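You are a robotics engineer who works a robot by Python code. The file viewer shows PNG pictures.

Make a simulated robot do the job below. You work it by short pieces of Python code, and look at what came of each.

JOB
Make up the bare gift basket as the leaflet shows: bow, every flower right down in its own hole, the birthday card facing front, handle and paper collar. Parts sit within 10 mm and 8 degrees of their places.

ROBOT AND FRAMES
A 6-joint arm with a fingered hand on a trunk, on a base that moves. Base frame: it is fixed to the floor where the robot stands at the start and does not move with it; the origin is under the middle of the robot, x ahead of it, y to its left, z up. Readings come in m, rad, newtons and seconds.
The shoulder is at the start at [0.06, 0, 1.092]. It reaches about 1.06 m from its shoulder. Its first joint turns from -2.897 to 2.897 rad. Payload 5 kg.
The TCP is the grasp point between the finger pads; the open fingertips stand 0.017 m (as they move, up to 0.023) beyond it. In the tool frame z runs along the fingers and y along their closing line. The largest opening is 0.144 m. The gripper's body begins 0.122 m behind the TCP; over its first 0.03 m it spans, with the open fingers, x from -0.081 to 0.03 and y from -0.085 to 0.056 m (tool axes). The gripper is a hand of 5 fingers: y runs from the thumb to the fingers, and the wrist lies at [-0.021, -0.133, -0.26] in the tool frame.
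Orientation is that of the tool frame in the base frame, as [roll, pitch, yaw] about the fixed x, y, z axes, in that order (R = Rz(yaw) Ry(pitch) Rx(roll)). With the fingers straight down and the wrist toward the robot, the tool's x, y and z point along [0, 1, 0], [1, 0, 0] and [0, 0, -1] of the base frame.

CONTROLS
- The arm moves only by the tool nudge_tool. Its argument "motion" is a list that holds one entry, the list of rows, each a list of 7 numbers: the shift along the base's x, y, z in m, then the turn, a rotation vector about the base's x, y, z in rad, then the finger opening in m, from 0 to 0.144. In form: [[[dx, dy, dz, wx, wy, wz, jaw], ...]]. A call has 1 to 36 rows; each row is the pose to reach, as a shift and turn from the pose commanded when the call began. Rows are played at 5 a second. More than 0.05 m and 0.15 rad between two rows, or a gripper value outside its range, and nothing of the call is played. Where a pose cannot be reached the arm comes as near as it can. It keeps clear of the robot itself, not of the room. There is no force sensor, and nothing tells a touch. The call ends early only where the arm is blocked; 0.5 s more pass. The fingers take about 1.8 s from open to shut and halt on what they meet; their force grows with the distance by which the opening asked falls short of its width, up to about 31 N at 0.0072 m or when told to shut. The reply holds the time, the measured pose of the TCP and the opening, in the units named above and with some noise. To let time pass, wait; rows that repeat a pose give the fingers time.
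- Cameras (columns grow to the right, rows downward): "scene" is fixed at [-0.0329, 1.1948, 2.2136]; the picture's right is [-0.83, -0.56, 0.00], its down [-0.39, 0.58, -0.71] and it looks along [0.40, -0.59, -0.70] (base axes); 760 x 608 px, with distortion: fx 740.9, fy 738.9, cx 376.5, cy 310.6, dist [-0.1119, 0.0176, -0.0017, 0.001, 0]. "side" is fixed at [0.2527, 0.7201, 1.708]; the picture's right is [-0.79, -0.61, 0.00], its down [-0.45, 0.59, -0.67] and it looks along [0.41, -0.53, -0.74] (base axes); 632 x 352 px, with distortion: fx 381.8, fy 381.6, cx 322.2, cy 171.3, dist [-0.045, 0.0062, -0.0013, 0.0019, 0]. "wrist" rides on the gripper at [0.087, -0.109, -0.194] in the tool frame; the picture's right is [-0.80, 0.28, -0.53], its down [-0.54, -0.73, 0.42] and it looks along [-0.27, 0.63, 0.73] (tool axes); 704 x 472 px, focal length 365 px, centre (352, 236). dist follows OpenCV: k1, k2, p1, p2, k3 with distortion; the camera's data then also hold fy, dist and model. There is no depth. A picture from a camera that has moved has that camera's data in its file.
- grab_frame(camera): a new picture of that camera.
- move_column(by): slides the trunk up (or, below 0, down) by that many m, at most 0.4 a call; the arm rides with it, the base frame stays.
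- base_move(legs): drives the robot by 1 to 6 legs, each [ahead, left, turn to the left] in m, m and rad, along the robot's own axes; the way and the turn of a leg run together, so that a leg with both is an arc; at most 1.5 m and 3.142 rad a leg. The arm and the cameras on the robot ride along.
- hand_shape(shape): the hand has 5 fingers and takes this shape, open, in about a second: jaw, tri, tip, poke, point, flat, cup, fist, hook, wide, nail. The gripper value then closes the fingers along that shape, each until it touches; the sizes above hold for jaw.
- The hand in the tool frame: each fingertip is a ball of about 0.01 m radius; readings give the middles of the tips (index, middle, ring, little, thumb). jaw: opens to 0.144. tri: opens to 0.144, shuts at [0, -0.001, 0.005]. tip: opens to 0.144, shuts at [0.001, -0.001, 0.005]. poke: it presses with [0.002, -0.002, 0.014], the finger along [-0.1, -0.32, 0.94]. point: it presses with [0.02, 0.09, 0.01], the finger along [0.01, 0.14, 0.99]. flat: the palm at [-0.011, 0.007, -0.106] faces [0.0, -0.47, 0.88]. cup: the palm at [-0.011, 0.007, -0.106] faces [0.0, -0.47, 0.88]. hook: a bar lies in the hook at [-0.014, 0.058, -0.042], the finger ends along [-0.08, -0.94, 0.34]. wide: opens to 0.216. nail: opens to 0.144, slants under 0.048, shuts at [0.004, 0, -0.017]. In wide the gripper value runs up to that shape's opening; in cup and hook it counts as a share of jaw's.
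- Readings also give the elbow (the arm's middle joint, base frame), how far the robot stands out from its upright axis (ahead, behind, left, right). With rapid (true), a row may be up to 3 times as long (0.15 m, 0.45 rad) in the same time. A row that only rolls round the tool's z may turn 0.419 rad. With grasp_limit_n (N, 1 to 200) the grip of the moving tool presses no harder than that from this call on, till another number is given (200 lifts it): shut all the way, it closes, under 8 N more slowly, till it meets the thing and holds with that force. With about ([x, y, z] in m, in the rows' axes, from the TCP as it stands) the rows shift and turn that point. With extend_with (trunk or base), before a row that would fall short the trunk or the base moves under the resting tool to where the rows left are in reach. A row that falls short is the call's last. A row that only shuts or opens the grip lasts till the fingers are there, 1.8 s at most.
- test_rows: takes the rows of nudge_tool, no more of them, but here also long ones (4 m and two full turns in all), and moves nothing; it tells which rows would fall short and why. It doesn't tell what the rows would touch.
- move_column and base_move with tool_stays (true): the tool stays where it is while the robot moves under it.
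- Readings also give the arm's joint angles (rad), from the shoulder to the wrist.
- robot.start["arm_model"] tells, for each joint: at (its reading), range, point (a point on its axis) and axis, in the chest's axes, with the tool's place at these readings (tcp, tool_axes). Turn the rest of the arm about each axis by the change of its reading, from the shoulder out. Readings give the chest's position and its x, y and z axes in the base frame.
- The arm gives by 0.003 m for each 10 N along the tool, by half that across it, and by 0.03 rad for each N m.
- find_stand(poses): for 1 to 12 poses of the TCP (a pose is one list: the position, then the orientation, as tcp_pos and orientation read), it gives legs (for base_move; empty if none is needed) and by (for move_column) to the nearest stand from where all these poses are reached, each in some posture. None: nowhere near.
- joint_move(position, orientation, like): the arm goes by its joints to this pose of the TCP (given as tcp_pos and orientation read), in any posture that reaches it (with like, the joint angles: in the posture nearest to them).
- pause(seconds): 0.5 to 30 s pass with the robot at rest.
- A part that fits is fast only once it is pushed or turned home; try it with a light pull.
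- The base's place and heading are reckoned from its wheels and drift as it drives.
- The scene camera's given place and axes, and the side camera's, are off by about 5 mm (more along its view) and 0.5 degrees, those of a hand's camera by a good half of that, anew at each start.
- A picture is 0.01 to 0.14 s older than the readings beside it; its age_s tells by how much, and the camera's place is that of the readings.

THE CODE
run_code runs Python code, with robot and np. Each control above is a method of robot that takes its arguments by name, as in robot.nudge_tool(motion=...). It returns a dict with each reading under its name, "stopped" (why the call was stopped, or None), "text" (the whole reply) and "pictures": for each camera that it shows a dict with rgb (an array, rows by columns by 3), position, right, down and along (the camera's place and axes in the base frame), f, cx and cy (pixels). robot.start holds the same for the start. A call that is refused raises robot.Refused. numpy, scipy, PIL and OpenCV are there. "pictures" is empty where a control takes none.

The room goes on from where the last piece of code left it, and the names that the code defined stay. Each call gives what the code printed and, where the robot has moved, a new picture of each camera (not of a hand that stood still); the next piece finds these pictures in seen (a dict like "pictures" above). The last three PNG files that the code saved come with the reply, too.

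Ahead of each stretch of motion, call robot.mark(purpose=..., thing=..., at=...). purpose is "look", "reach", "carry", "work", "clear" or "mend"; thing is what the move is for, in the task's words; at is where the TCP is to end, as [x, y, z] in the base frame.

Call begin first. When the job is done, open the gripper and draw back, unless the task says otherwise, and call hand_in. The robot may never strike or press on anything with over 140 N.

Request:
begin()

```text
The code runs in /workdir/runs/start0.
clock: 0.0
tcp_pos: [0.4408, -0.269, 1.1764]
orientation: [3.141, 0.0, 1.57]
opening: 0.1442
shape: jaw
fingertips: [[0.0091, 0.081, 0.0047], [-0.0157, 0.0821, 0.0051], [-0.0389, 0.0835, 0.0002], [-0.0613, 0.0805, -0.0264], [-0.0002, -0.0832, 0.0035]]
joint angles: [0.866, -0.197, 0.0, 1.887, 0.202, 1.257, -1.391]
elbow: [0.0384, 0.0236, 1.4481]
trunk travel left (down, up): [-0.501, 0.089]
robot x, y, heading: [0.0036, 0.0019, 0.003]
stands out: [0.548, 0.319, 0.319, 0.358]
chest position: [0.0007, 0.0004, 1.0922]
chest axes: [[1.0, 0.0, -0.0003], [0.0, 1.0, 0.0002], [0.0003, -0.0002, 1.0]]
at 0 s; pictures: scene, wrist, side
```

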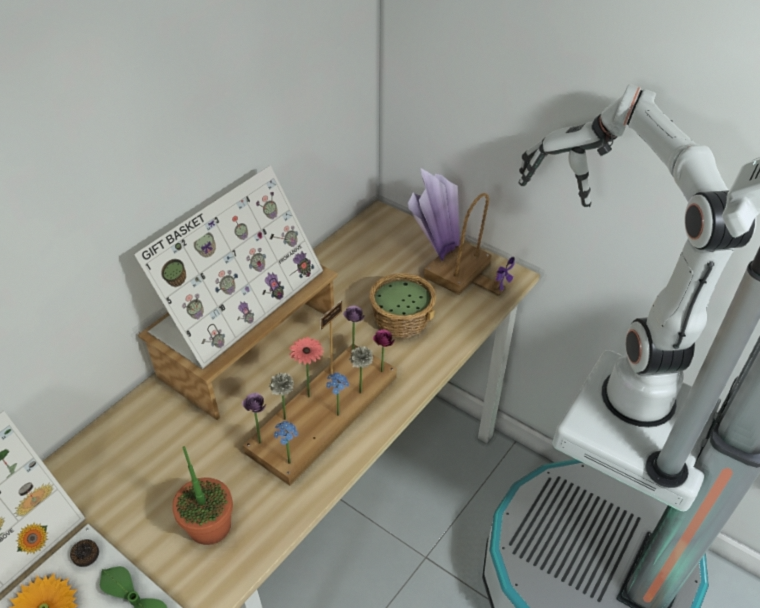

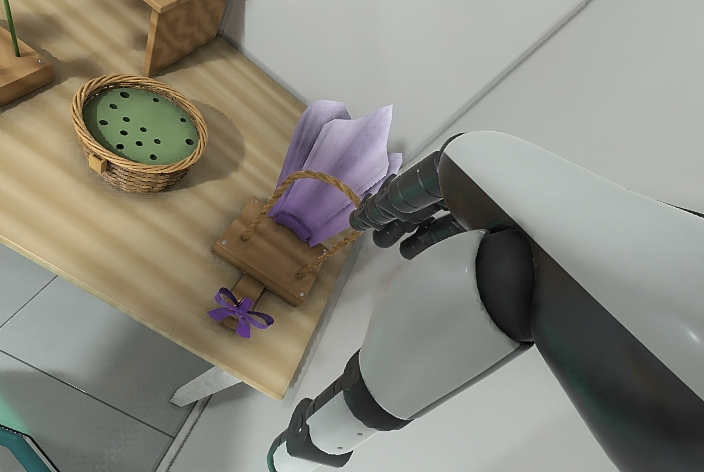

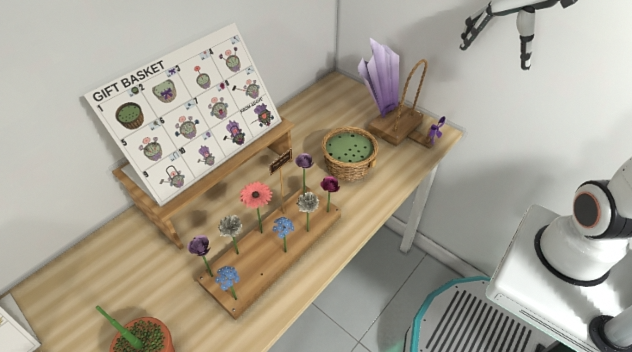

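```python
import cv2, os, json
from PIL import Image
print(robot.start.keys())
print(robot.start['arm_model'])
for k,v in robot.start['pictures'].items():
    print(k,{a:(b if a!='rgb' else b.shape) for a,b in v.items()})
def crop(img,box,s,name):
    x0,y0,x1,y1=box
    c=cv2.resize(img[y0:y1,x0:x1],None,fx=s,fy=s,interpolation=cv2.INTER_CUBIC)
    Image.fromarray(c).save(name)
P0=robot.start['pictures']
crop(P0['scene']['rgb'],(125,155,345,385),5,'a.png')
crop(P0['side']['rgb'],(75,15,300,215),5,'b.png')
print(os.listdir('.'))
```

```text
dict_keys(['stopped', 'text', 'clock', 'tcp_pos', 'orientation', 'opening', 'shape', 'fingertips', 'joint angles', 'elbow', 'trunk travel left (down, up)', 'robot x, y, heading', 'stands out', 'chest position', 'chest axes', 'pictures', 'arm_model'])
{'at': [0.86603, -0.19722, 0.0, 1.8874, 0.20246, 1.25611, -1.39033], 'range': [[-2.86234, 2.86234], [-1.46608, 2.05949], [0.0, 0.0], [0.03491, 2.56563], [-2.86234, 2.86234], [-2.86234, 2.86234], [-3.00197, 3.00197]], 'point': [[0.0598, 0.0002, -0.1714], [0.0597, 0.0002, 0.0003], [0.0462, 0.0161, 0.1043], [0.0396, 0.0238, 0.3548], [0.127, -0.079, 0.3781], [0.3065, -0.29, 0.3449], [0.3487, -0.29, 0.289]], 'axis': [[0.0003, -0.0002, -1.0], [0.7617, 0.6479, 0.0001], [0.0, 0.0, 0.0], [0.7617, 0.6479, 0.0001], [0.6433, -0.7563, -0.1187], [0.9813, 0.1555, 0.1135], [0.6021, -0.0001, -0.7984]], 'slides': [False, False, False, False, False, False, False], 'tcp': [0.4399, -0.2688, 0.0848], 'tool_axes': [[-0.0001, 1.0, -0.0002], [1.0, 0.0001, 0.0004], [0.0004, -0.0002, -1.0]]}
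scene {'position': array([-0.0329,  1.1948,  2.2136]), 'right': array([-0.8314, -0.5557,  0.    ]), 'down': array([-0.3897,  0.583 , -0.7129]), 'along': array([ 0.3962, -0.5927, -0.7012]), 'f': 740.9, 'cx': 376.5, 'cy': 310.6, 'fy': 738.9, 'dist': array([-0.1119,  0.0176, -0.0017,  0.001 ,  0.    ]), 'model': 'radial', 'age_s': 0.04, 'rgb': (608, 760, 3)}
wrist {'position': array([ 0.3326, -0.1805,  1.3686]), 'right': array([ 0.2838, -0.7966,  0.5336]), 'down': array([-0.7256, -0.5423, -0.4235]), 'along': array([ 0.6269, -0.267 , -0.732 ]), 'f': 364.9, 'cx': 352.0, 'cy': 236.0, 'age_s': 0.038, 'rgb': (472, 704, 3)}
side {'position': array([0.2527, 0.7201, 1.708 ]), 'right': array([-0.793 , -0.6093,  0.    ]), 'down': array([-0.452 ,  0.5883, -0.6705]), 'along': array([ 0.4085, -0.5317, -0.7419]), 'f': 381.8, 'cx': 322.2, 'cy': 171.3, 'fy': 381.6, 'dist': array([-0.045 ,  0.0062, -0.0013,  0.0019,  0.    ]), 'model': 'radial', 'age_s': 0.038, 'rgb': (352, 632, 3)}
['now.json', '.link', '.new', 'a.png', '.mark', '.shown', 'printed.txt', 'pics', 'b.png']
at 0 s; pictures: a.png, b.png
```

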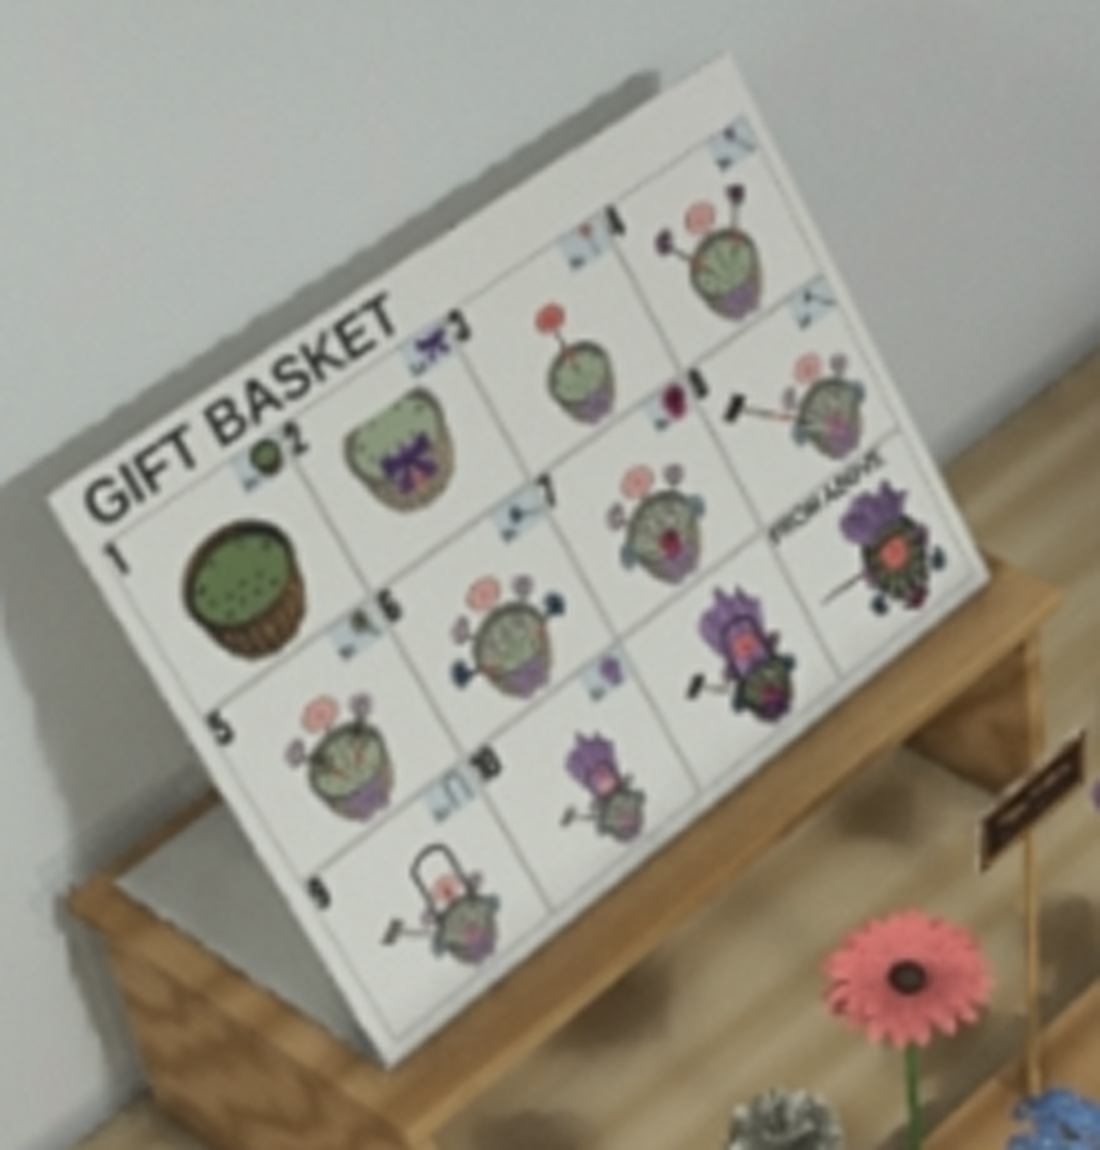

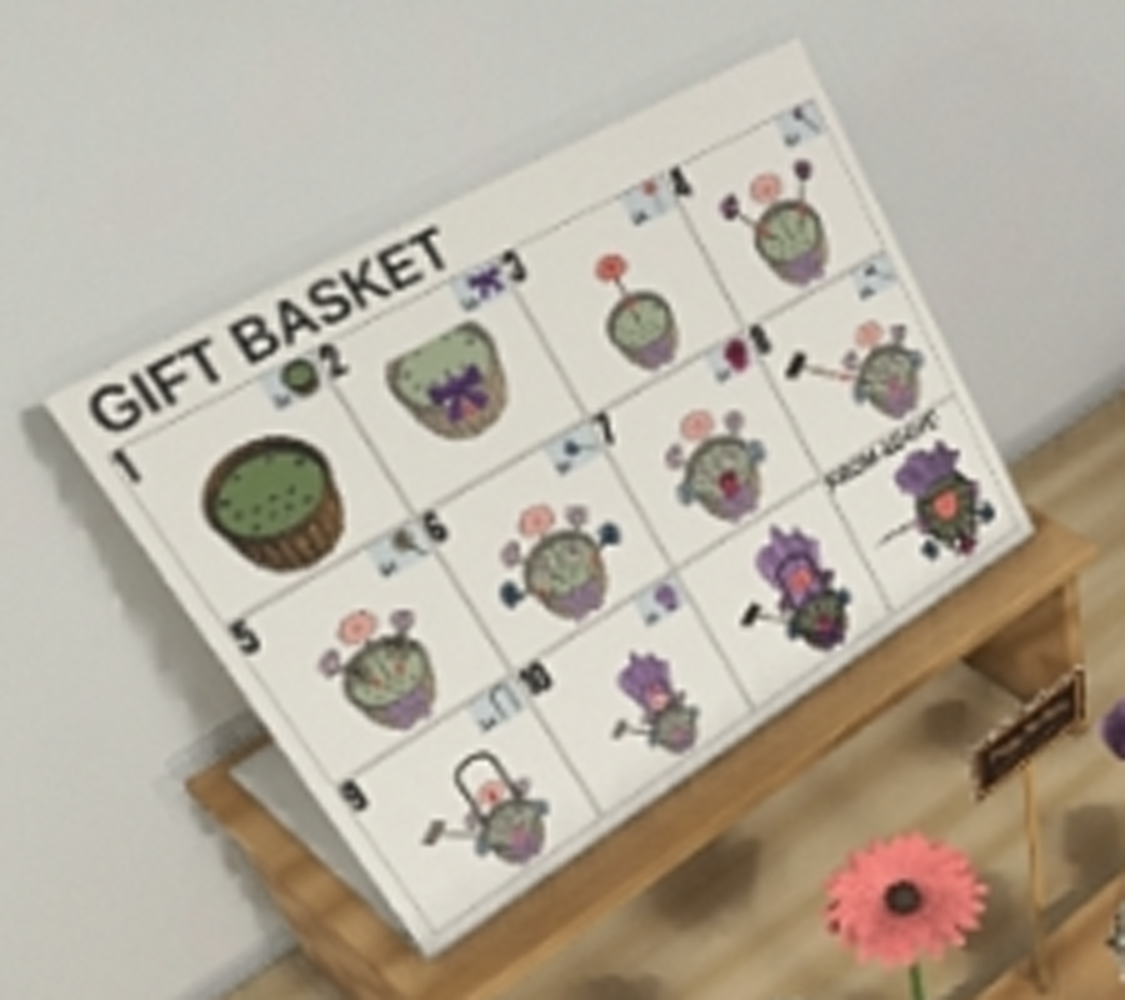

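```python
from scipy.spatial.transform import Rotation as Rot
def grab(cam,n=1):
    ims=[]
    for i in range(n):
        r=robot.grab_frame(camera=cam)
        p=r['pictures'][cam]
        ims.append(p['rgb'].astype(np.float32))
    p=dict(p); p['rgb']=np.clip(np.mean(ims,0)+0.5,0,255).astype(np.uint8); p['reading']={k:v for k,v in r.items() if k not in('pictures',)}
    return p
S0=grab('scene',8); D0=grab('side',8); W0=grab('wrist',8)
print(W0['reading'])
crop(S0['rgb'],(350,155,550,350),5,'a.png')
crop(D0['rgb'],(300,25,470,195),6,'b.png')
crop(W0['rgb'],(50,55,410,350),3,'c.png')
```

```text
{'stopped': None, 'text': 'taken', 'taken': ''}
at 0 s; pictures: a.png, b.png, c.png
```

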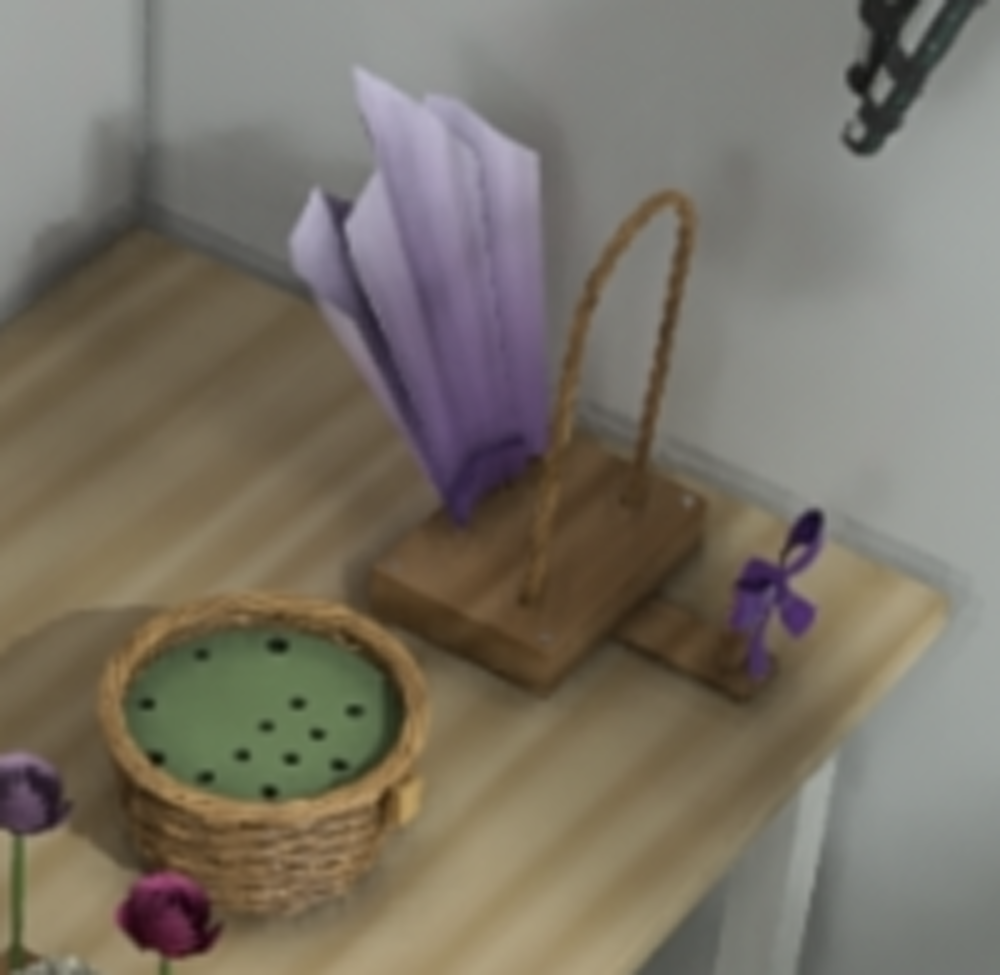

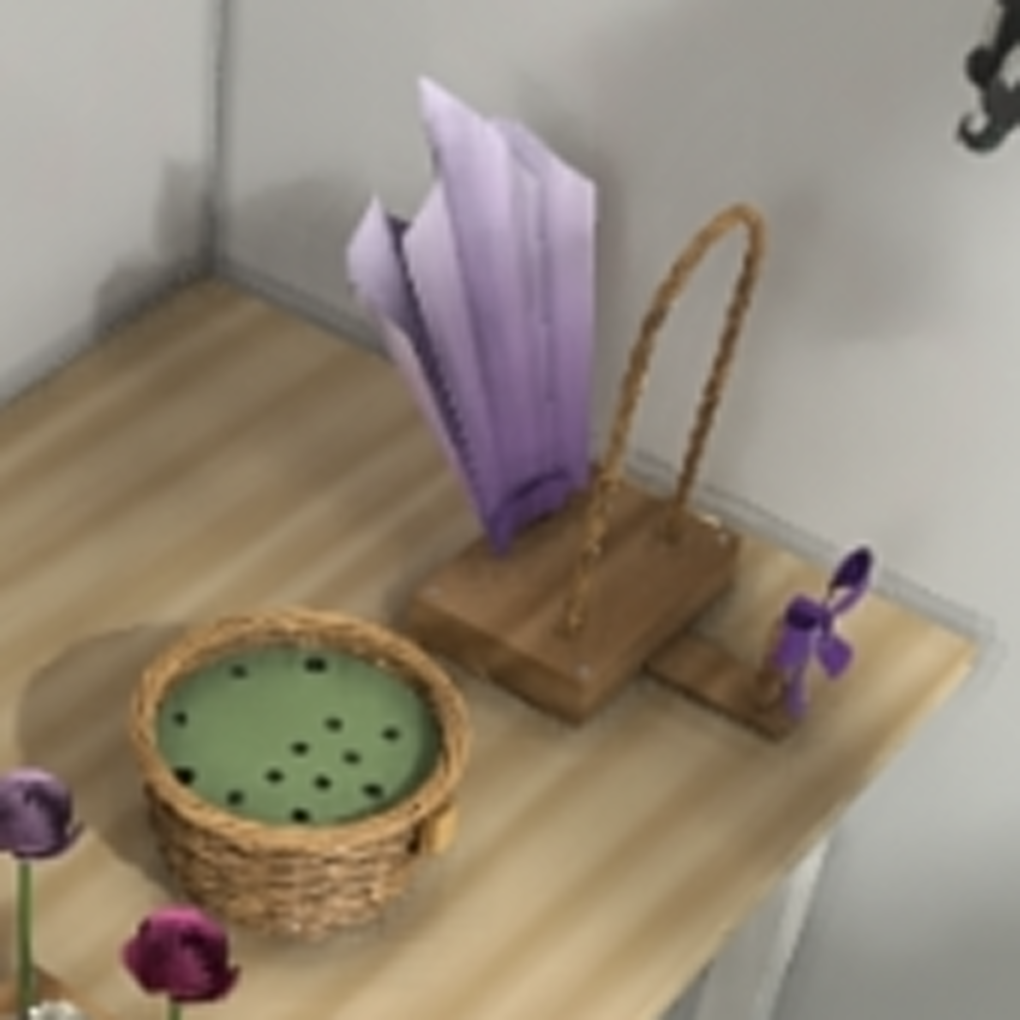

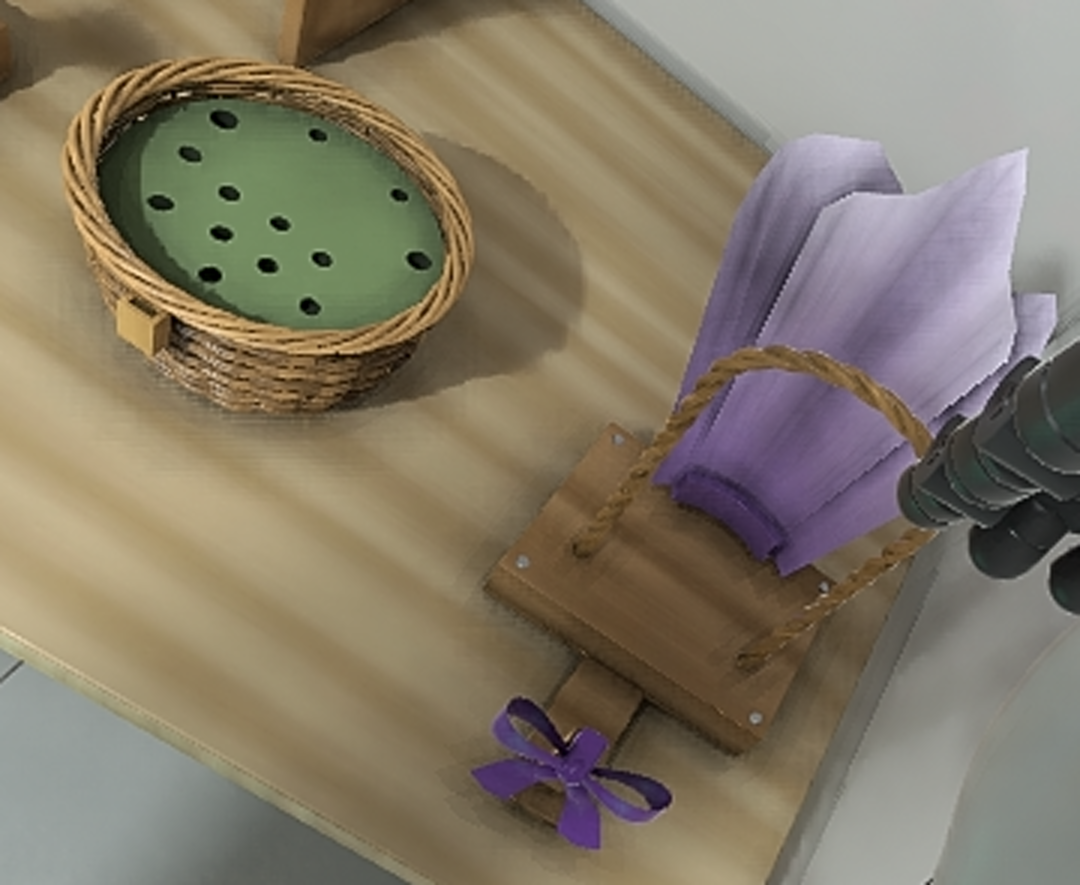

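```python
def camK(p):
    K=np.array([[p['f'],0,p['cx']],[0,p.get('fy',p['f']),p['cy']],[0,0,1.]])
    d=np.array(p.get('dist',np.zeros(5)),float)
    R=np.array([p['right'],p['down'],p['along']],float)
    u,s,vt=np.linalg.svd(R); R=u@vt
    return K,d,R,np.array(p['position'],float)
def proj(p,X):
    K,d,R,c=camK(p); X=np.atleast_2d(np.array(X,float))
    Xc=(X-c)@R.T
    uv,_=cv2.projectPoints(Xc,np.zeros(3),np.zeros(3),K,d)
    return uv.reshape(-1,2)
def ray(p,uv):
    K,d,R,c=camK(p)
    n=cv2.undistortPoints(np.array(uv,float).reshape(-1,1,2),K,d).reshape(-1,2)[0]
    v=R.T@np.array([n[0],n[1],1]); return c,v/np.linalg.norm(v)
def tri(obs):
    A=np.zeros((3,3));b=np.zeros(3)
    for p,uv in obs:
        c,v=ray(p,uv); M=np.eye(3)-np.outer(v,v); A+=M;b+=M@c
    X=np.linalg.solve(A,b)
    return X,[np.round(proj(p,X)[0]-np.array(uv),1) for p,uv in obs]
def onz(p,uv,z):
    c,v=ray(p,uv); return c+v*(z-c[2])/v[2]
def un(box,s,uv): # crop px -> image px
    return ((uv[0]+0.5)/s-0.5+box[0],(uv[1]+0.5)/s-0.5+box[1])
np.set_printoptions(precision=4,suppress=True,linewidth=160)
hw={'hL':(223,119),'cL':(317,134),'cR':(398,195),'hR':(418,261),'card':(190,153),'pL':(229,192),'ger':(280,223),'pR':(321,259),'bL':(160,202),'gL':(221,233),'gR':(267,265),'bR':(309,306),'red':(209,274)}
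hs={'hL':(156,758),'cL':(147,704),'cR':(202,654),'hR':(277,645),'card':(205,777),'pL':(242,755),'ger':(266,726),'pR':(298,703),'bL':(269,792),'gL':(291,759),'gR':(318,734),'bR':(355,711),'red':(340,766)}
hd={'hL':(184,776),'cL':(180,718),'cR':(239,671),'hR':(316,664),'card':(235,797),'pL':(274,776),'ger':(300,748),'pR':(333,724),'bL':(301,815),'gL':(322,782),'gR':(352,757),'bR':(391,734),'red':(373,791)}
H0={}
for k in hw:
    X,e=tri([(W0,un((50,55),3,hw[k])),(S0,un((350,155),5,hs[k])),(D0,un((300,25),6,hd[k]))]); H0[k]=X
    print(k,X,e)
crop(S0['rgb'],(225,285,415,495),5,'a.png')
crop(D0['rgb'],(175,135,360,330),6,'b.png')
```

```text
hL [0.7235 0.0561 0.8859] [array([-0.5,  0.2]), array([-2.8, -0.3]), array([2.3, 0.1])]
cL [0.7498 0.0245 0.8862] [array([-0.4,  0.1]), array([-2.6, -0.4]), array([2.2, 0.3])]
cR [ 0.7463 -0.0228  0.8868] [array([-0.2,  0. ]), array([-2.6, -0.3]), array([2.2, 0.2])]
hR [ 0.7176 -0.052   0.8861] [array([-0.2,  0.1]), array([-2.5, -0.4]), array([2.1, 0.3])]
card [0.6952 0.0526 0.8853] [array([-0.6,  0.4]), array([-2.6, -0.4]), array([2. , 0.2])]
pL [0.6883 0.0286 0.8854] [array([-0.6,  0.5]), array([-2.6, -0.4]), array([2. , 0.2])]
ger [0.6894 0.0037 0.8854] [array([-0.6,  0.5]), array([-2.7, -0.3]), array([2.1, 0.1])]
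pR [ 0.6851 -0.0205  0.8856] [array([-0.4,  0.3]), array([-2.7, -0.4]), array([2.1, 0.3])]
bL [0.6622 0.0431 0.8852] [array([-0.6,  0.6]), array([-2.5, -0.5]), array([1.9, 0.3])]
gL [0.6663 0.0169 0.885 ] [array([-0.5,  0.5]), array([-2.8, -0.4]), array([2.2, 0.2])]
gR [ 0.6644 -0.0066  0.8854] [array([-0.7,  0.7]), array([-2.8, -0.5]), array([2.1, 0.2])]
bR [ 0.6576 -0.0323  0.8856] [array([-0.6,  0.7]), array([-2.7, -0.6]), array([2.1, 0.3])]
red [0.643  0.0066 0.8848] [array([-0.8,  0.9]), array([-2.8, -0.6]), array([2. , 0.2])]
at 0 s; pictures: a.png, b.png
```

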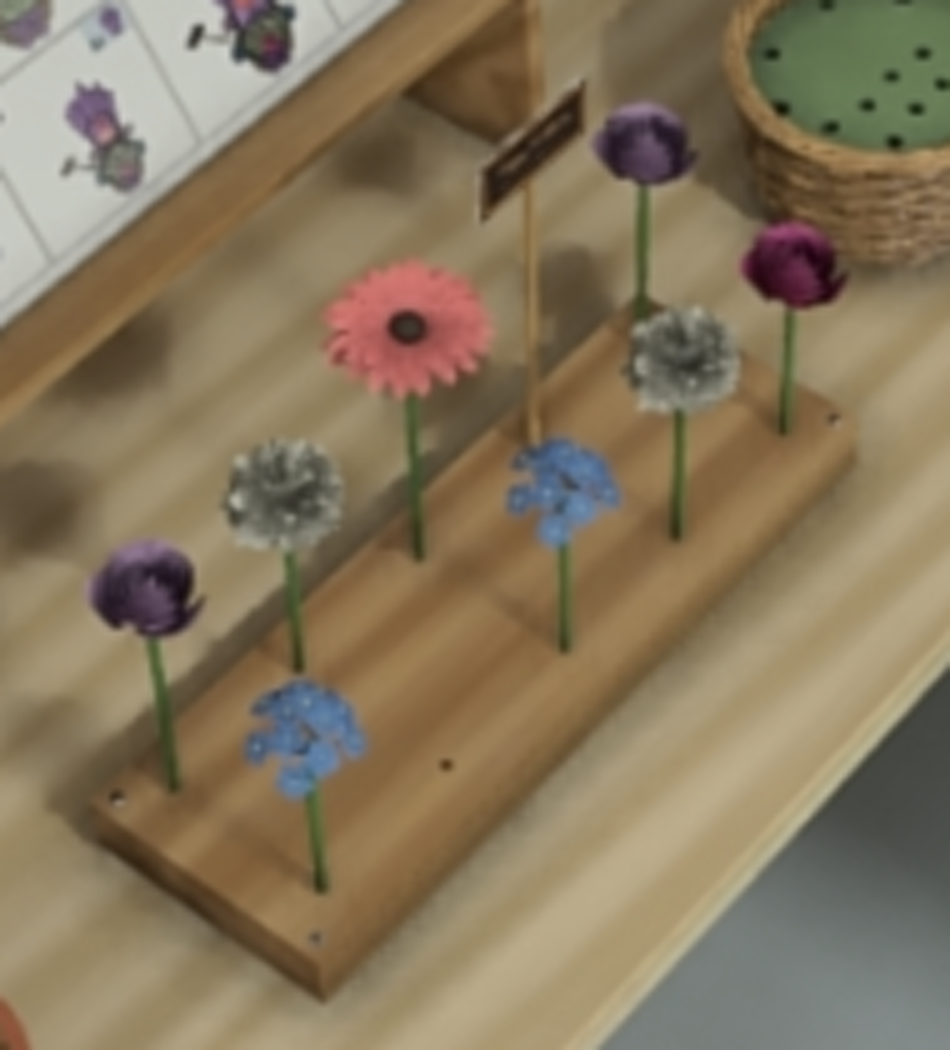

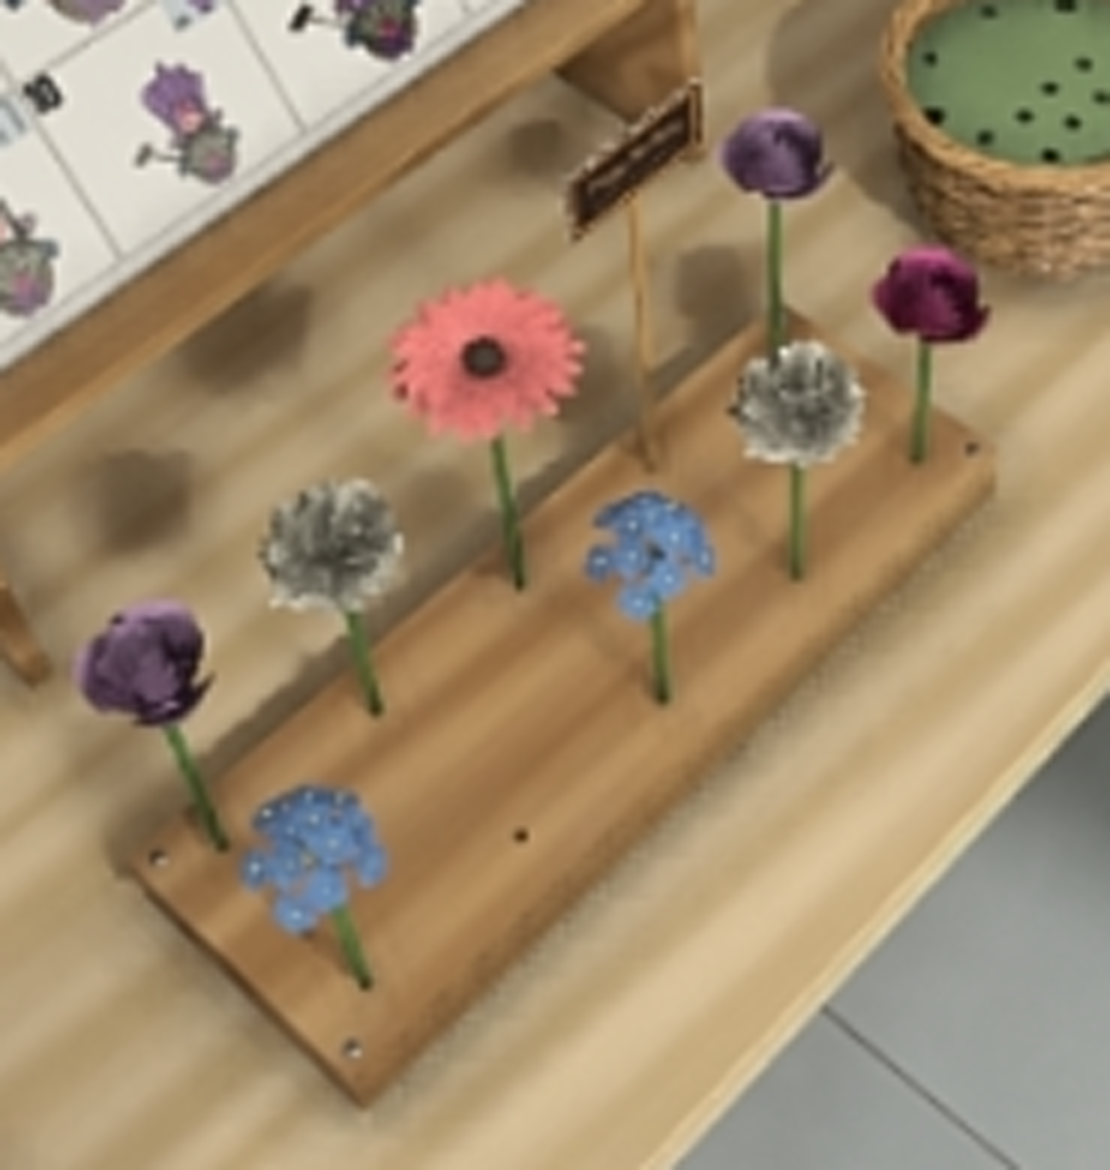

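```python
A=lambda uv:un((350,155),5,uv); B=lambda uv:un((300,25),6,uv); C=lambda uv:un((50,55),3,uv)
A2=lambda uv:un((225,285),5,uv); B2=lambda uv:un((175,135),6,uv)
pts={'screwFL':[(S0,A((546,637))),(D0,B((585,671))),(W0,C((522,562)))],
'screwFR':[(S0,A((688,500))),(D0,B((723,538))),(W0,C((755,717)))],
'hfootL':[(S0,A((530,601))),(D0,B((571,630))),(W0,C((581,551)))],
'hfootR':[(S0,A((636,502))),(D0,B((674,535))),(W0,C((745,663)))],
'tablecorner':[(S0,A((946,600))),(D0,B((975,650))),(W0,(281,399))],
'tablefar':[(S0,A((145,228))),(D0,B((215,278)))],
'collartip':[(S0,A((358,68))),(D0,B((422,77))),(W0,C((1026,150)))],
'knot':[(S0,A((778,588))),(D0,B((823,620))),(W0,C((574,768)))],
'sock':[(S0,A((408,800))),(D0,B((442,830))),(W0,C((137,330)))],
'htop':[(S0,A((645,210))),(D0,B((715,228))),(W0,C((850,377)))],
}
for k,o in pts.items(): print(k,*tri(o))
L=lambda uv:un((125,155),5,uv); M=lambda uv:un((75,15),5,uv)
for k,a,b in [('TL',(47,495),(45,402)),('TR',(728,50),(798,38)),('BR',(992,578),(1035,530)),('BL',(390,1068),(428,955))]:
    print(k,*tri([(S0,L(a)),(D0,M(b))]))
fl={'p1':((175,790),(222,848),(145,590),(145,662)),'g1':((298,670),(377,714),(283,492),(333,543)),'ger':((420,560),(520,588),(407,327),(483,356)),'card':((535,440),(651,468),(532,150),(635,160)),'b1':((322,890),(366,987),(305,735),(314,855)),'b2':((565,652),(662,702),(565,488),(650,553)),'g2':((677,540),(797,578),(683,357),(797,402)),'red':((785,433),(918,462),(792,263),(930,295))}
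for k,(a,b,c,d) in fl.items():
    print(k,tri([(S0,A2(a)),(D0,B2(b))])[0],tri([(S0,A2(c)),(D0,B2(d))])[0], onz(S0,A2(a),0.83),onz(D0,B2(b),0.83))
crop(W0['rgb'],(0,0,240,200),5,'c.png')
```

```text
screwFL [ 0.6216 -0.1782  0.8446] [array([-2.6, -0.3]), array([ 1.7, -0.1]), array([-0.7,  1.1])]
screwFR [ 0.6127 -0.3254  0.8462] [array([-3. , -0.8]), array([1.9, 0.3]), array([-0.6,  1.5])]
hfootL [ 0.6439 -0.1999  0.8461] [array([-2.6, -0.9]), array([1.6, 0.2]), array([-0.9,  1.4])]
hfootR [ 0.636  -0.3065  0.8484] [array([-2.9, -1.2]), array([1.7, 0.4]), array([-1. ,  1.7])]
tablecorner [ 0.4665 -0.3775  0.8018] [array([-2.8, -0.4]), array([1.4, 0.2]), array([-0.2,  2.3])]
tablefar [ 0.9861 -0.3292  0.877 ] [array([-2.2,  1.1]), array([ 1.7, -0.8])]
collartip [ 0.8072 -0.2624  1.1001] [array([-3.1, -0.3]), array([2.7, 0.6]), array([ 0.4, -0.4])]
knot [ 0.5214 -0.2478  0.884 ] [array([-3.2, -1.7]), array([1.5, 0.7]), array([-1.5,  3.2])]
sock [0.6009 0.0081 0.8841] [array([-2.7, -0.5]), array([2.1, 0.4]), array([-0.3,  0.5])]
htop [ 0.6205 -0.2382  1.0939] [array([-3.4,  0.5]), array([3.1, 0.3]), array([ 1.6, -0.6])]
TL [1.0082 0.5228 1.2553] [array([-0.1,  0.7]), array([ 0.1, -0.7])]
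TR [0.9727 0.1355 1.2642] [array([-1.3,  1.6]), array([ 1.2, -1.5])]
BR [0.7793 0.201  1.0869] [array([-0. ,  0.2]), array([ 0. , -0.2])]
BL [0.8625 0.5337 1.012 ] [array([-0.5, -1.2]), array([0.4, 1.2])]
p1 [0.711  0.5495 0.8751] [0.7045 0.5491 1.021 ] [0.7313 0.5287 0.83  ] [0.7406 0.5398 0.83  ]
g1 [0.7027 0.4713 0.8822] [0.6951 0.4714 1.0124] [0.7276 0.4439 0.83  ] [0.7352 0.4551 0.83  ]
ger [0.693  0.3944 0.8898] [0.6796 0.4    1.0616] [0.7204 0.3596 0.83  ] [0.7307 0.3697 0.83  ]
card [0.6691 0.3341 0.9307] [0.653  0.3402 1.1319] [0.7195 0.2678 0.83  ] [0.728  0.2832 0.83  ]
b1 [0.6264 0.5532 0.8713] [0.6191 0.5559 0.9932] [0.6423 0.5337 0.83  ] [0.6492 0.5451 0.83  ]
b2 [0.616  0.3914 0.8732] [0.6002 0.4024 1.0105] [0.6306 0.3657 0.83  ] [0.6411 0.3746 0.83  ]
g2 [0.6106 0.3095 0.8729] [0.5912 0.3274 1.0299] [0.6255 0.281  0.83  ] [0.6348 0.2889 0.83  ]
red [0.604  0.2302 0.8769] [0.5854 0.2518 1.0253] [0.6199 0.1956 0.83  ] [0.6303 0.2036 0.83  ]
at 0 s; pictures: c.png
```

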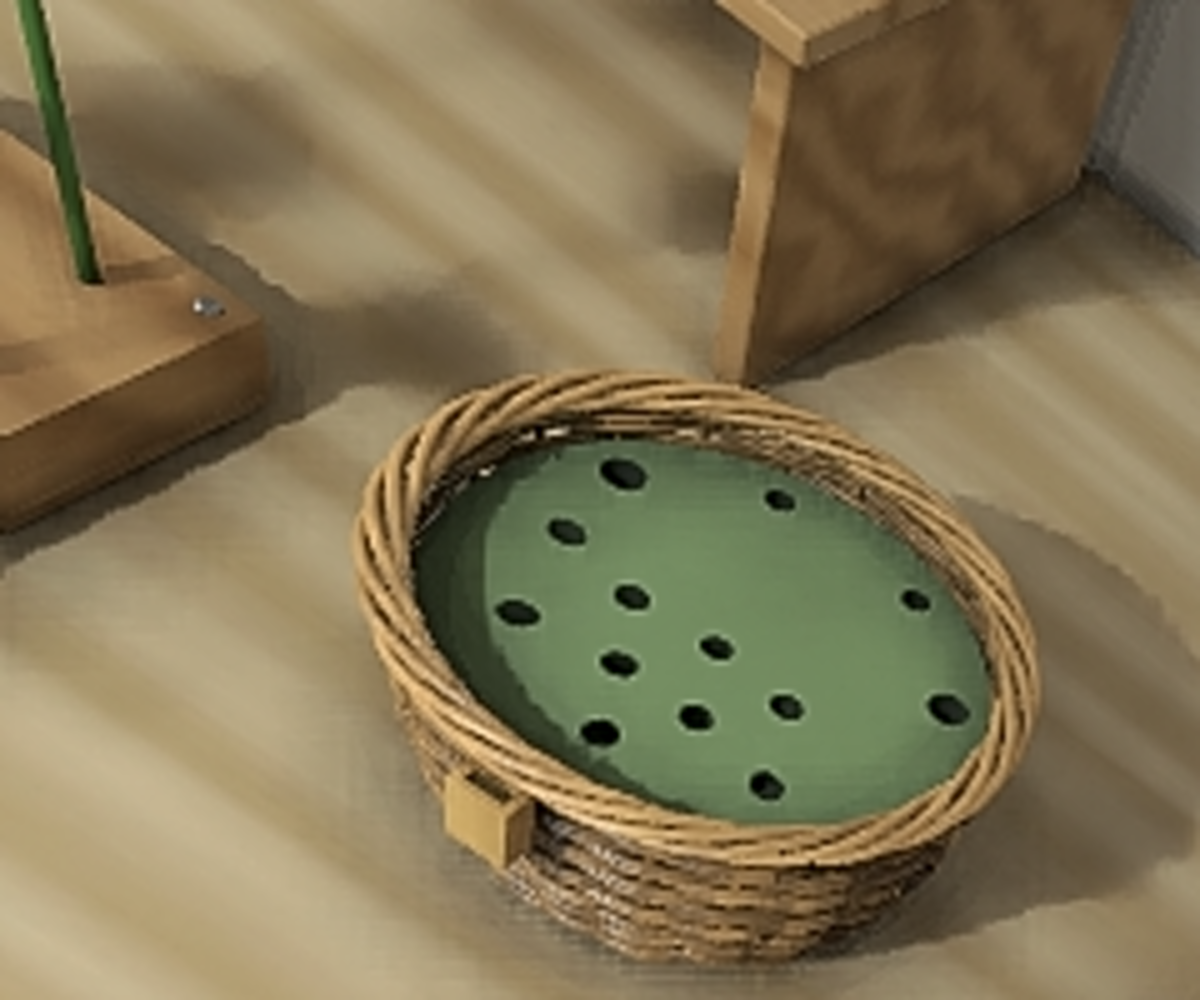

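```python
from scipy.optimize import least_squares
E=lambda uv:un((0,0),5,uv)
print('shelf corner',tri([(S0,L((1060,598))),(D0,M((1097,548))),(W0,E((805,42)))]))
print('rack screw',tri([(S0,A2((645,305))),(W0,E((207,306)))]))
for z in (0.93,0.95,0.97):
    print(z,onz(S0,L((992,578)),z),onz(S0,L((390,1068)),z),onz(D0,M((1035,530)),z),onz(D0,M((428,955)),z))
def leaf(x):
    c=np.array([x[0],x[1],0.95]);yaw,tilt,w,h=x[2:6]
    u=np.array([np.sin(yaw),-np.cos(yaw),0]); n=np.array([np.cos(yaw),np.sin(yaw),0]); v=n*np.sin(tilt)+np.array([0,0,1])*np.cos(tilt)
    return np.array([c-u*w/2+v*h,c+u*w/2+v*h,c+u*w/2,c-u*w/2])
a=np.array([L(u) for u in [(47,495),(728,50),(992,578),(390,1068)]]); b=np.array([M(u) for u in [(45,402),(798,38),(1035,530),(428,955)]])
r=least_squares(lambda x:np.r_[(proj(S0,leaf(x))-a).ravel(),(proj(D0,leaf(x))-b).ravel()],[0.9,0.3,0,0.6,0.4,0.3]); print(r.x,r.fun); print(leaf(r.x))
```

```text
shelf corner (array([0.8376, 0.0858, 0.963 ]), [array([-2.4, -0.6]), array([2.1, 0.5]), array([-0.5, -0.1])])
rack screw (array([0.7191, 0.1754, 0.8473]), [array([-0.5, -0.6]), array([-0.9,  0.9])])
0.93 [0.8928 0.062  0.93  ] [0.92   0.4908 0.93  ] [0.912  0.0705 0.93  ] [0.9383 0.5101 0.93  ]
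0.95 [0.8784 0.0796 0.95  ] [0.9052 0.5017 0.95  ] [0.895  0.0872 0.95  ] [0.9207 0.5155 0.95  ]
0.97 [0.864  0.0973 0.97  ] [0.8903 0.5127 0.97  ] [0.8781 0.1039 0.97  ] [0.903  0.5209 0.97  ]
[ 0.8972  0.2997 -0.0519  0.4771  0.4242  0.3083] [-3.6121  0.3156 -2.5159 -1.8509 -4.3456  0.6559 -3.9229  2.1343  4.8011  0.0395  4.3904 -0.651   2.0108  1.2825  4.3777  1.4444]
[[1.0496 0.5042 1.2239]
 [1.0276 0.0806 1.2239]
 [0.8862 0.0879 0.95  ]
 [0.9082 0.5115 0.95  ]]
at 0 s; pictures: none, as the robot has not moved
```

```python
AM=robot.start['arm_model']
q0=np.array(AM['at']); JP=np.array(AM['point']); JA=np.array(AM['axis']); RG=np.array(AM['range'])
IDX=[0,1,3,4,5,6]
def fk(q,chest=np.array([0.0007,0.0004,1.0922]),allp=False):
    R=np.eye(3);t=np.zeros(3);ps=[]
    for i in IDX:
        ps.append(R@JP[i]+t+chest)
        Ri=Rot.from_rotvec(JA[i]/np.linalg.norm(JA[i])*(q[i]-q0[i])).as_matrix()
        t=R@(JP[i]-Ri@JP[i])+t; R=R@Ri
    p=R@np.array(AM['tcp'])+t+chest; Rt=R@np.array(AM['tool_axes']).T
    return (p,Rt,np.array(ps)) if allp else (p,Rt)
def ik(p,R,qi,chest=np.array([0.0007,0.0004,1.0922])):
    def f(x):
        q=np.zeros(7);q[IDX]=x; a,b=fk(q,chest)
        return np.r_[a-p,0.3*Rot.from_matrix(b@R.T).as_rotvec()]
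    r=least_squares(f,np.clip(np.array(qi)[IDX],RG[IDX,0]+1e-4,RG[IDX,1]-1e-4),bounds=(RG[IDX,0],RG[IDX,1]))
    q=np.zeros(7);q[IDX]=r.x
    return q,np.linalg.norm(r.fun)
def eul(o): return Rot.from_euler('xyz',o).as_matrix()
Rs=eul(robot.start['orientation']); ps=np.array(robot.start['tcp_pos'])
_,_,Rc,cc=camK(W0)
CAM_R=Rc@Rs; CAM_T=Rs.T@(cc-ps); print(CAM_R,CAM_T)
def wcam(p,R):
    M=CAM_R@R.T
    return dict(position=p+R@CAM_T,right=M[0],down=M[1],along=M[2],f=364.9,cx=352.,cy=236.)
mask=np.zeros((472,704),np.uint8)
cv2.fillPoly(mask,[np.array([(345,215),(375,185),(440,145),(465,128),(530,135),(704,210),(704,472),(262,472),(275,430),(295,395),(345,360),(365,300),(400,260),(370,250)])],1)
dt=cv2.distanceTransform(1-mask,cv2.DIST_L2,3)
HP=np.array([[0.009,0.082,0.005],[-0.039,0.083,0],[-0.061,0.08,-0.027],[0,-0.083,0.003],[0.01,0.095,-0.04],[-0.06,0.09,-0.06],[0.01,0.05,-0.11],[-0.07,0.05,-0.11],[0,-0.07,-0.08],[-0.021,-0.04,-0.16],[-0.021,-0.133,-0.26],[0.087,-0.109,-0.194]])
LF=leaf(r.x) if False else np.array([[1.04,0.505,1.225],[1.018,0.085,1.225],[0.876,0.092,0.965],[0.898,0.515,0.965]])
def lp(u,v): return LF[3]+u*(LF[2]-LF[3])+v*(LF[0]-LF[3])
ln=np.cross(LF[2]-LF[3],LF[0]-LF[3]);ln/=np.linalg.norm(ln);print(ln)
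def lookcost(x,G,verbose=False):
    p=x[:3];R=Rot.from_rotvec(x[3:]).as_matrix()@Rs;c=wcam(p,R)
    X=np.array([lp(u,v) for u,v in G]);uv=proj(c,X)
    du=proj(c,X+0.001*(LF[2]-LF[3])/0.42)-uv;dv=proj(c,X+0.001*(LF[0]-LF[3])/0.3)-uv
    s=np.array([np.linalg.svd(np.array([a,b]))[1][1] for a,b in zip(du,dv)])
    pen=np.sum(np.maximum(0,8-uv)**2)+np.sum(np.maximum(0,uv-np.array([696,464]))**2)
    ii=np.clip(uv,0,[703,471]).astype(int);pen+=np.sum(np.maximum(0,10-dt[ii[:,1],ii[:,0]])**2)*3
    Hh=p+HP@R.T
    d=(Hh-LF[3])@ln
    pen+=1e6*np.sum(np.maximum(0,0.06-d)**2)+1e6*np.sum(np.maximum(0,1.17-Hh[:,2])**2*(Hh[:,1]>0.1))+1e6*np.sum(np.maximum(0,1.08-Hh[:,2])**2)
    if verbose: print(s.min(),s.mean(),pen,c['position'])
    return -s.min()-0.5*s.mean()+pen*1e-3+0.12*np.linalg.norm(x[3:])**2
from scipy.optimize import minimize
G=[(u,v) for u in np.linspace(0.04,0.96,5) for v in np.linspace(0.04,0.85,4)]
rng=np.random.default_rng(0);best=[]
for i in range(10):
    x=np.r_[0.75,0.1,1.2,0,-0.4,0.3]+rng.normal(size=6)*[.04,.06,.04,.3,.2,.3]
    rr=minimize(lookcost,x,args=(G,),method='Nelder-Mead',options=dict(maxfev=900));best.append((rr.fun,rr.x))
best.sort(key=lambda a:a[0])
for f,x in best[:4]:
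    print(f,x);lookcost(x,G,True);print(ik(x[:3],Rot.from_rotvec(x[3:]).as_matrix()@Rs,q0))
```

```text
[[-0.7964  0.2848 -0.5335]
 [-0.5429 -0.7254  0.4231]
 [-0.2665  0.6266  0.7323]] [ 0.0884 -0.1082 -0.1923]
[-0.876   0.0456  0.4802]
-1.264618959358571 [ 0.8533  0.1413  1.287  -0.2326 -0.2777  0.4875]
0.8723956938995526 0.8774507322523876 2.2359097329792785 [0.6632 0.1937 1.4195]
(array([-0.1584,  0.5854,  0.    ,  0.7254, -0.2339,  1.0948, -0.744 ]), np.float64(4.958779756064044e-13))
-1.24611343294385 [ 0.8674  0.1383  1.2811 -0.2424 -0.2899  0.5414]
0.8584202265364868 0.8944278910680661 7.203782938472722 [0.6734 0.1825 1.4112]
(array([-0.1397,  0.6438,  0.    ,  0.6491, -0.1845,  1.1162, -0.8401]), np.float64(2.2759104347954796e-10))
-1.175077243200578 [ 0.8303  0.1824  1.2976 -0.3453 -0.3879  0.5115]
0.8080681159156259 0.8707204466827209 4.591142037540365 [0.6234 0.2397 1.3995]
(array([-0.2645,  0.4079,  0.    ,  1.0251, -0.337 ,  0.8206, -0.5761]), np.float64(8.80751332105476e-12))
-1.134922006729015 [ 0.858   0.0927  1.2157  0.0359 -0.3523  0.4477]
0.749539109046795 0.8605569949562619 5.796675637247194 [0.6663 0.106  1.3555]
(array([ 0.0191,  0.4818,  0.    ,  1.1177,  0.3894,  0.7938, -0.9894]), np.float64(1.892772220058646e-11))
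at 0 s; pictures: none, as the robot has not moved
```

```python
def solve(G,x0,n=10):
    best=[]
    for i in range(n):
        x=np.array(x0)+rng.normal(size=6)*[.04,.06,.04,.3,.2,.3]
        rr=minimize(lookcost,x,args=(G,),method='Nelder-Mead',options=dict(maxfev=1200));best.append((rr.fun,rr.x))
    best.sort(key=lambda a:a[0])
    for f,x in best[:3]:
        print(round(f,3),x);lookcost(x,G,True);print(ik(x[:3],Rot.from_rotvec(x[3:]).as_matrix()@Rs,q0))
    return best[0][1]
GR=[(u,v) for u in np.linspace(0.55,0.96,3) for v in np.linspace(0.06,0.82,4)]
xR=solve(GR,[0.83,0.05,1.18,0,-0.4,0.3])
GL=[(u,v) for u in np.linspace(0.06,0.46,3) for v in np.linspace(0.08,0.80,3)]
xL=solve(GL,[0.85,0.3,1.25,-0.2,-0.3,0.4])
GB=[(u,v) for u in np.linspace(0.55,0.96,3) for v in np.linspace(0.06,0.55,3)]
xB=solve(GB,[0.83,0.05,1.18,0,-0.4,0.3])
```

```text
-1.615 [ 0.8257  0.047   1.1159  0.1129 -0.4188 -0.0879]
1.0635954317989467 1.1512204040602603 0.4581611830180429 [0.6539 0.1288 1.2583]
(array([-0.0301,  0.3027,  0.    ,  1.6655, -0.2092,  0.1261,  0.3024]), np.float64(2.5038141653967166e-12))
-1.598 [ 0.8407  0.0338  1.1444 -0.0225 -0.3681  0.1046]
1.0630680043923268 1.1229951866692145 9.182000776526413 [0.6624 0.1109 1.2813]
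(array([ 0.0023,  0.3528,  0.    ,  1.4862,  0.1304,  0.3439, -0.3814]), np.float64(1.560433358326822e-13))
-1.597 [ 0.871   0.0952  1.1847  0.054  -0.4465 -0.0408]
1.0552294384578782 1.1374679742215876 2.556701967545018 [0.6928 0.1808 1.3167]
(array([-0.1191,  0.3931,  0.    ,  1.38  , -0.4442,  0.3426,  0.3802]), np.float64(1.6497804919163732e-12))
-1.596 [ 0.8733  0.2592  1.1905 -0.358  -0.279   0.2883]
1.0646306527086937 1.1392227970554965 3.0605159429867967 [0.6928 0.3616 1.3064]
(array([-0.4219,  0.7346,  0.    ,  0.7484, -0.7845,  0.9876, -0.0911]), np.float64(1.1535570522457826e-10))
-1.595 [ 0.8988  0.3157  1.2126 -0.0552 -0.4677  0.1953]
1.0610327234992885 1.1386786054676474 3.8922558846152633 [0.7018 0.3824 1.3275]
(array([-0.4179,  0.6906,  0.    ,  0.8604, -0.6731,  0.6464,  0.2989]), np.float64(1.625333831989725e-14))
-1.592 [ 0.8903  0.2851  1.2069  0.17   -0.4486 -0.0565]
1.0634257414682124 1.1187698076757906 2.8208534230840003 [0.7106 0.3531 1.3468]
(array([-0.3778,  0.5904,  0.    ,  1.0453, -0.7427,  0.5771,  0.7297]), np.float64(4.541073299199086e-11))
-1.682 [ 0.8698  0.1013  1.1555  0.0277 -0.6414  0.1273]
1.1225490215402683 1.2291306845270709 3.9731537804465216 [0.6583 0.1646 1.2435]
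(array([-0.087 ,  0.3593,  0.    ,  1.6168,  2.8293,  0.146 , -2.9279]), np.float64(1.5750455064020383e-08))
-1.68 [ 0.8749  0.1066  1.1655 -0.1786 -0.597   0.2835]
1.1238752528463376 1.2308167522591456 3.238071933386351 [0.6602 0.1725 1.243 ]
(array([-0.1162,  0.3772,  0.    ,  1.5217,  0.8603,  0.0183, -1.1371]), np.float64(4.536928507522254e-11))
-1.68 [ 0.8235  0.0527  1.1133 -0.2112 -0.3642  0.0312]
1.0946844934340518 1.2211121700962708 4.260991389067901 [0.6545 0.1702 1.2322]
(array([-0.1353,  0.3319,  0.    ,  1.5936, -0.9502,  0.3594,  0.6413]), np.float64(7.902904131131803e-09))
at 0 s; pictures: none, as the robot has not moved
```

```python
from scipy.spatial.transform import Slerp
from scipy.ndimage import gaussian_filter1d
ST=dict(p=np.array([0.4406,-0.2686,1.1768]),R=Rot.from_euler('xyz',[np.pi,0,np.pi/2]).as_matrix(),o=0.144,q=q0.copy(),last=robot.start,chest=np.array(robot.start['chest position']))
def plan(wps,vp=0.04,vr=0.12,smooth=0.6,ease=True,start=None):
    # wps: list of (p,R,o[,vp]) ; returns list of absolute poses
    s=start or (ST['p'],ST['R'],ST['o'])
    Ps=[np.array(s[0],float)];Rr=[s[1]];Os=[s[2]];T=[0.]
    for w in wps:
        p=np.array(w[0],float) if w[0] is not None else Ps[-1]; R=w[1] if w[1] is not None else Rr[-1]; o=w[2] if len(w)>2 and w[2] is not None else Os[-1]
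        v=w[3] if len(w)>3 else vp
        d=max(np.linalg.norm(p-Ps[-1])/v,Rot.from_matrix(R@Rr[-1].T).magnitude()/vr,abs(o-Os[-1])/0.02,1e-3)
        Ps.append(p);Rr.append(R);Os.append(o);T.append(T[-1]+d)
    T=np.array(T);dtt=0.02;pad=max(smooth,1e-3)*2.2
    tt=np.arange(-pad-3*smooth,T[-1]+pad+3*smooth,dtt);tc=np.clip(tt,0,T[-1])
    Pp=np.array([np.interp(tc,T,np.array(Ps)[:,i]) for i in range(3)]).T;Oo=np.interp(tc,T,Os)
    Q=Slerp(T,Rot.from_matrix(Rr))(tc).as_quat()
    for i in range(1,len(Q)):
        if Q[i]@Q[i-1]<0:Q[i]*=-1
    if smooth>0:
        sg=smooth/dtt;Pp=gaussian_filter1d(Pp,sg,axis=0,mode='nearest');Q=gaussian_filter1d(Q,sg,axis=0,mode='nearest');Oo=gaussian_filter1d(Oo,sg,mode='nearest')
    e=smooth*1.2
    n=max(1,int(np.ceil(T[-1]+2*e-1e-6)))
    ts=np.linspace(-e,T[-1]+e,n+1)[1:];out=[]
    for t in ts:
        i=np.argmin(abs(tt-t));out.append((Pp[i],Rot.from_quat(Q[i]).as_matrix(),float(np.clip(Oo[i],0,0.144))))
    out[-1]=(Ps[-1],Rr[-1],Os[-1])
    return out
def torows(path):
    return [[*map(float,p-ST['p']),*map(float,Rot.from_matrix(R@ST['R'].T).as_rotvec()),float(o)] for p,R,o in path]
def checkq(path,q=None,show=True):
    q=ST['q'].copy() if q is None else q;Q=[q];E=[]
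    for p,R,o in path:
        q,e=ik(p,R,q,ST['chest']);Q.append(q);E.append(e)
    Q=np.array(Q)
    if show: print('n',len(path),'maxerr %.4f'%max(E),'maxstep %.2f'%np.abs(np.diff(Q,axis=0)).max(),'min|q5| %.2f'%np.abs(Q[:,5]).min(),'end',np.round(q,2))
    return Q
LOG=[]
def note(r):
    ST['last']=r;ST['q']=np.array(r['joint angles']);ST['chest']=np.array(r['chest position']);LOG.append({k:v for k,v in r.items() if k!='pictures'})
    ST['pm']=np.array(r['tcp_pos']);ST['Rm']=eul(r['orientation'])
def run(path,**kw):
    assert len(path)<=36,len(path)
    r=robot.nudge_tool(motion=[torows(path)],**kw)
    ST['p'],ST['R'],ST['o']=np.array(path[-1][0]),path[-1][1],path[-1][2]
    note(r)
    print('t',r['clock'],'stop',r['stopped'],'tcp',ST['pm'],'err mm',np.round((ST['pm']-ST['p'])*1000,1),'rot deg',np.round(np.degrees(Rot.from_matrix(ST['Rm']@ST['R'].T).as_rotvec()),2),'open',r['opening'],'q',np.round(ST['q'],2))
    return r
HP_open=HP.copy()
HP=np.array([[0.009,0.03,0.008],[-0.039,0.03,0.003],[-0.061,0.03,-0.02],[0,-0.03,0.005],[0.01,0.065,-0.04],[-0.06,0.06,-0.06],[0.01,0.05,-0.11],[-0.07,0.05,-0.11],[0,-0.06,-0.08],[-0.021,-0.04,-0.16],[-0.021,-0.133,-0.26],[0.087,-0.109,-0.194]])
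G=[(u,v) for u in np.linspace(0.06,0.96,5) for v in np.linspace(0.06,0.82,4)]
xA=solve(G,[0.86,0.14,1.27,-0.23,-0.3,0.5],8)
```

```text
-1.373 [ 0.9193  0.2087  1.2897 -0.5888 -0.3363  0.7325]
0.9576698617131992 1.0757474144252295 3.294451515526219 [0.7044 0.2581 1.3782]
(array([-0.2978,  0.9294,  0.    ,  0.2053, -0.4687,  1.2007, -1.0196]), np.float64(0.017512291681078932))
-1.35 [ 0.8843  0.192   1.2851 -0.5039 -0.3174  0.6053]
0.949458618796924 0.9992871992383862 12.140924372324024 [0.6777 0.2569 1.3829]
(array([-0.2936,  0.7675,  0.    ,  0.4603, -0.4996,  1.1509, -0.8172]), np.float64(1.1718498547434272e-10))
-1.258 [ 0.8298  0.1159  1.2277  0.0307 -0.3108  0.3068]
0.8474692741420168 0.8771558442685663 5.075461784789821 [0.6481 0.1539 1.3761]
(array([-0.0624,  0.3808,  0.    ,  1.216 ,  0.1379,  0.7274, -0.6109]), np.float64(6.326479157152411e-12))
at 0 s; pictures: none, as the robot has not moved
```

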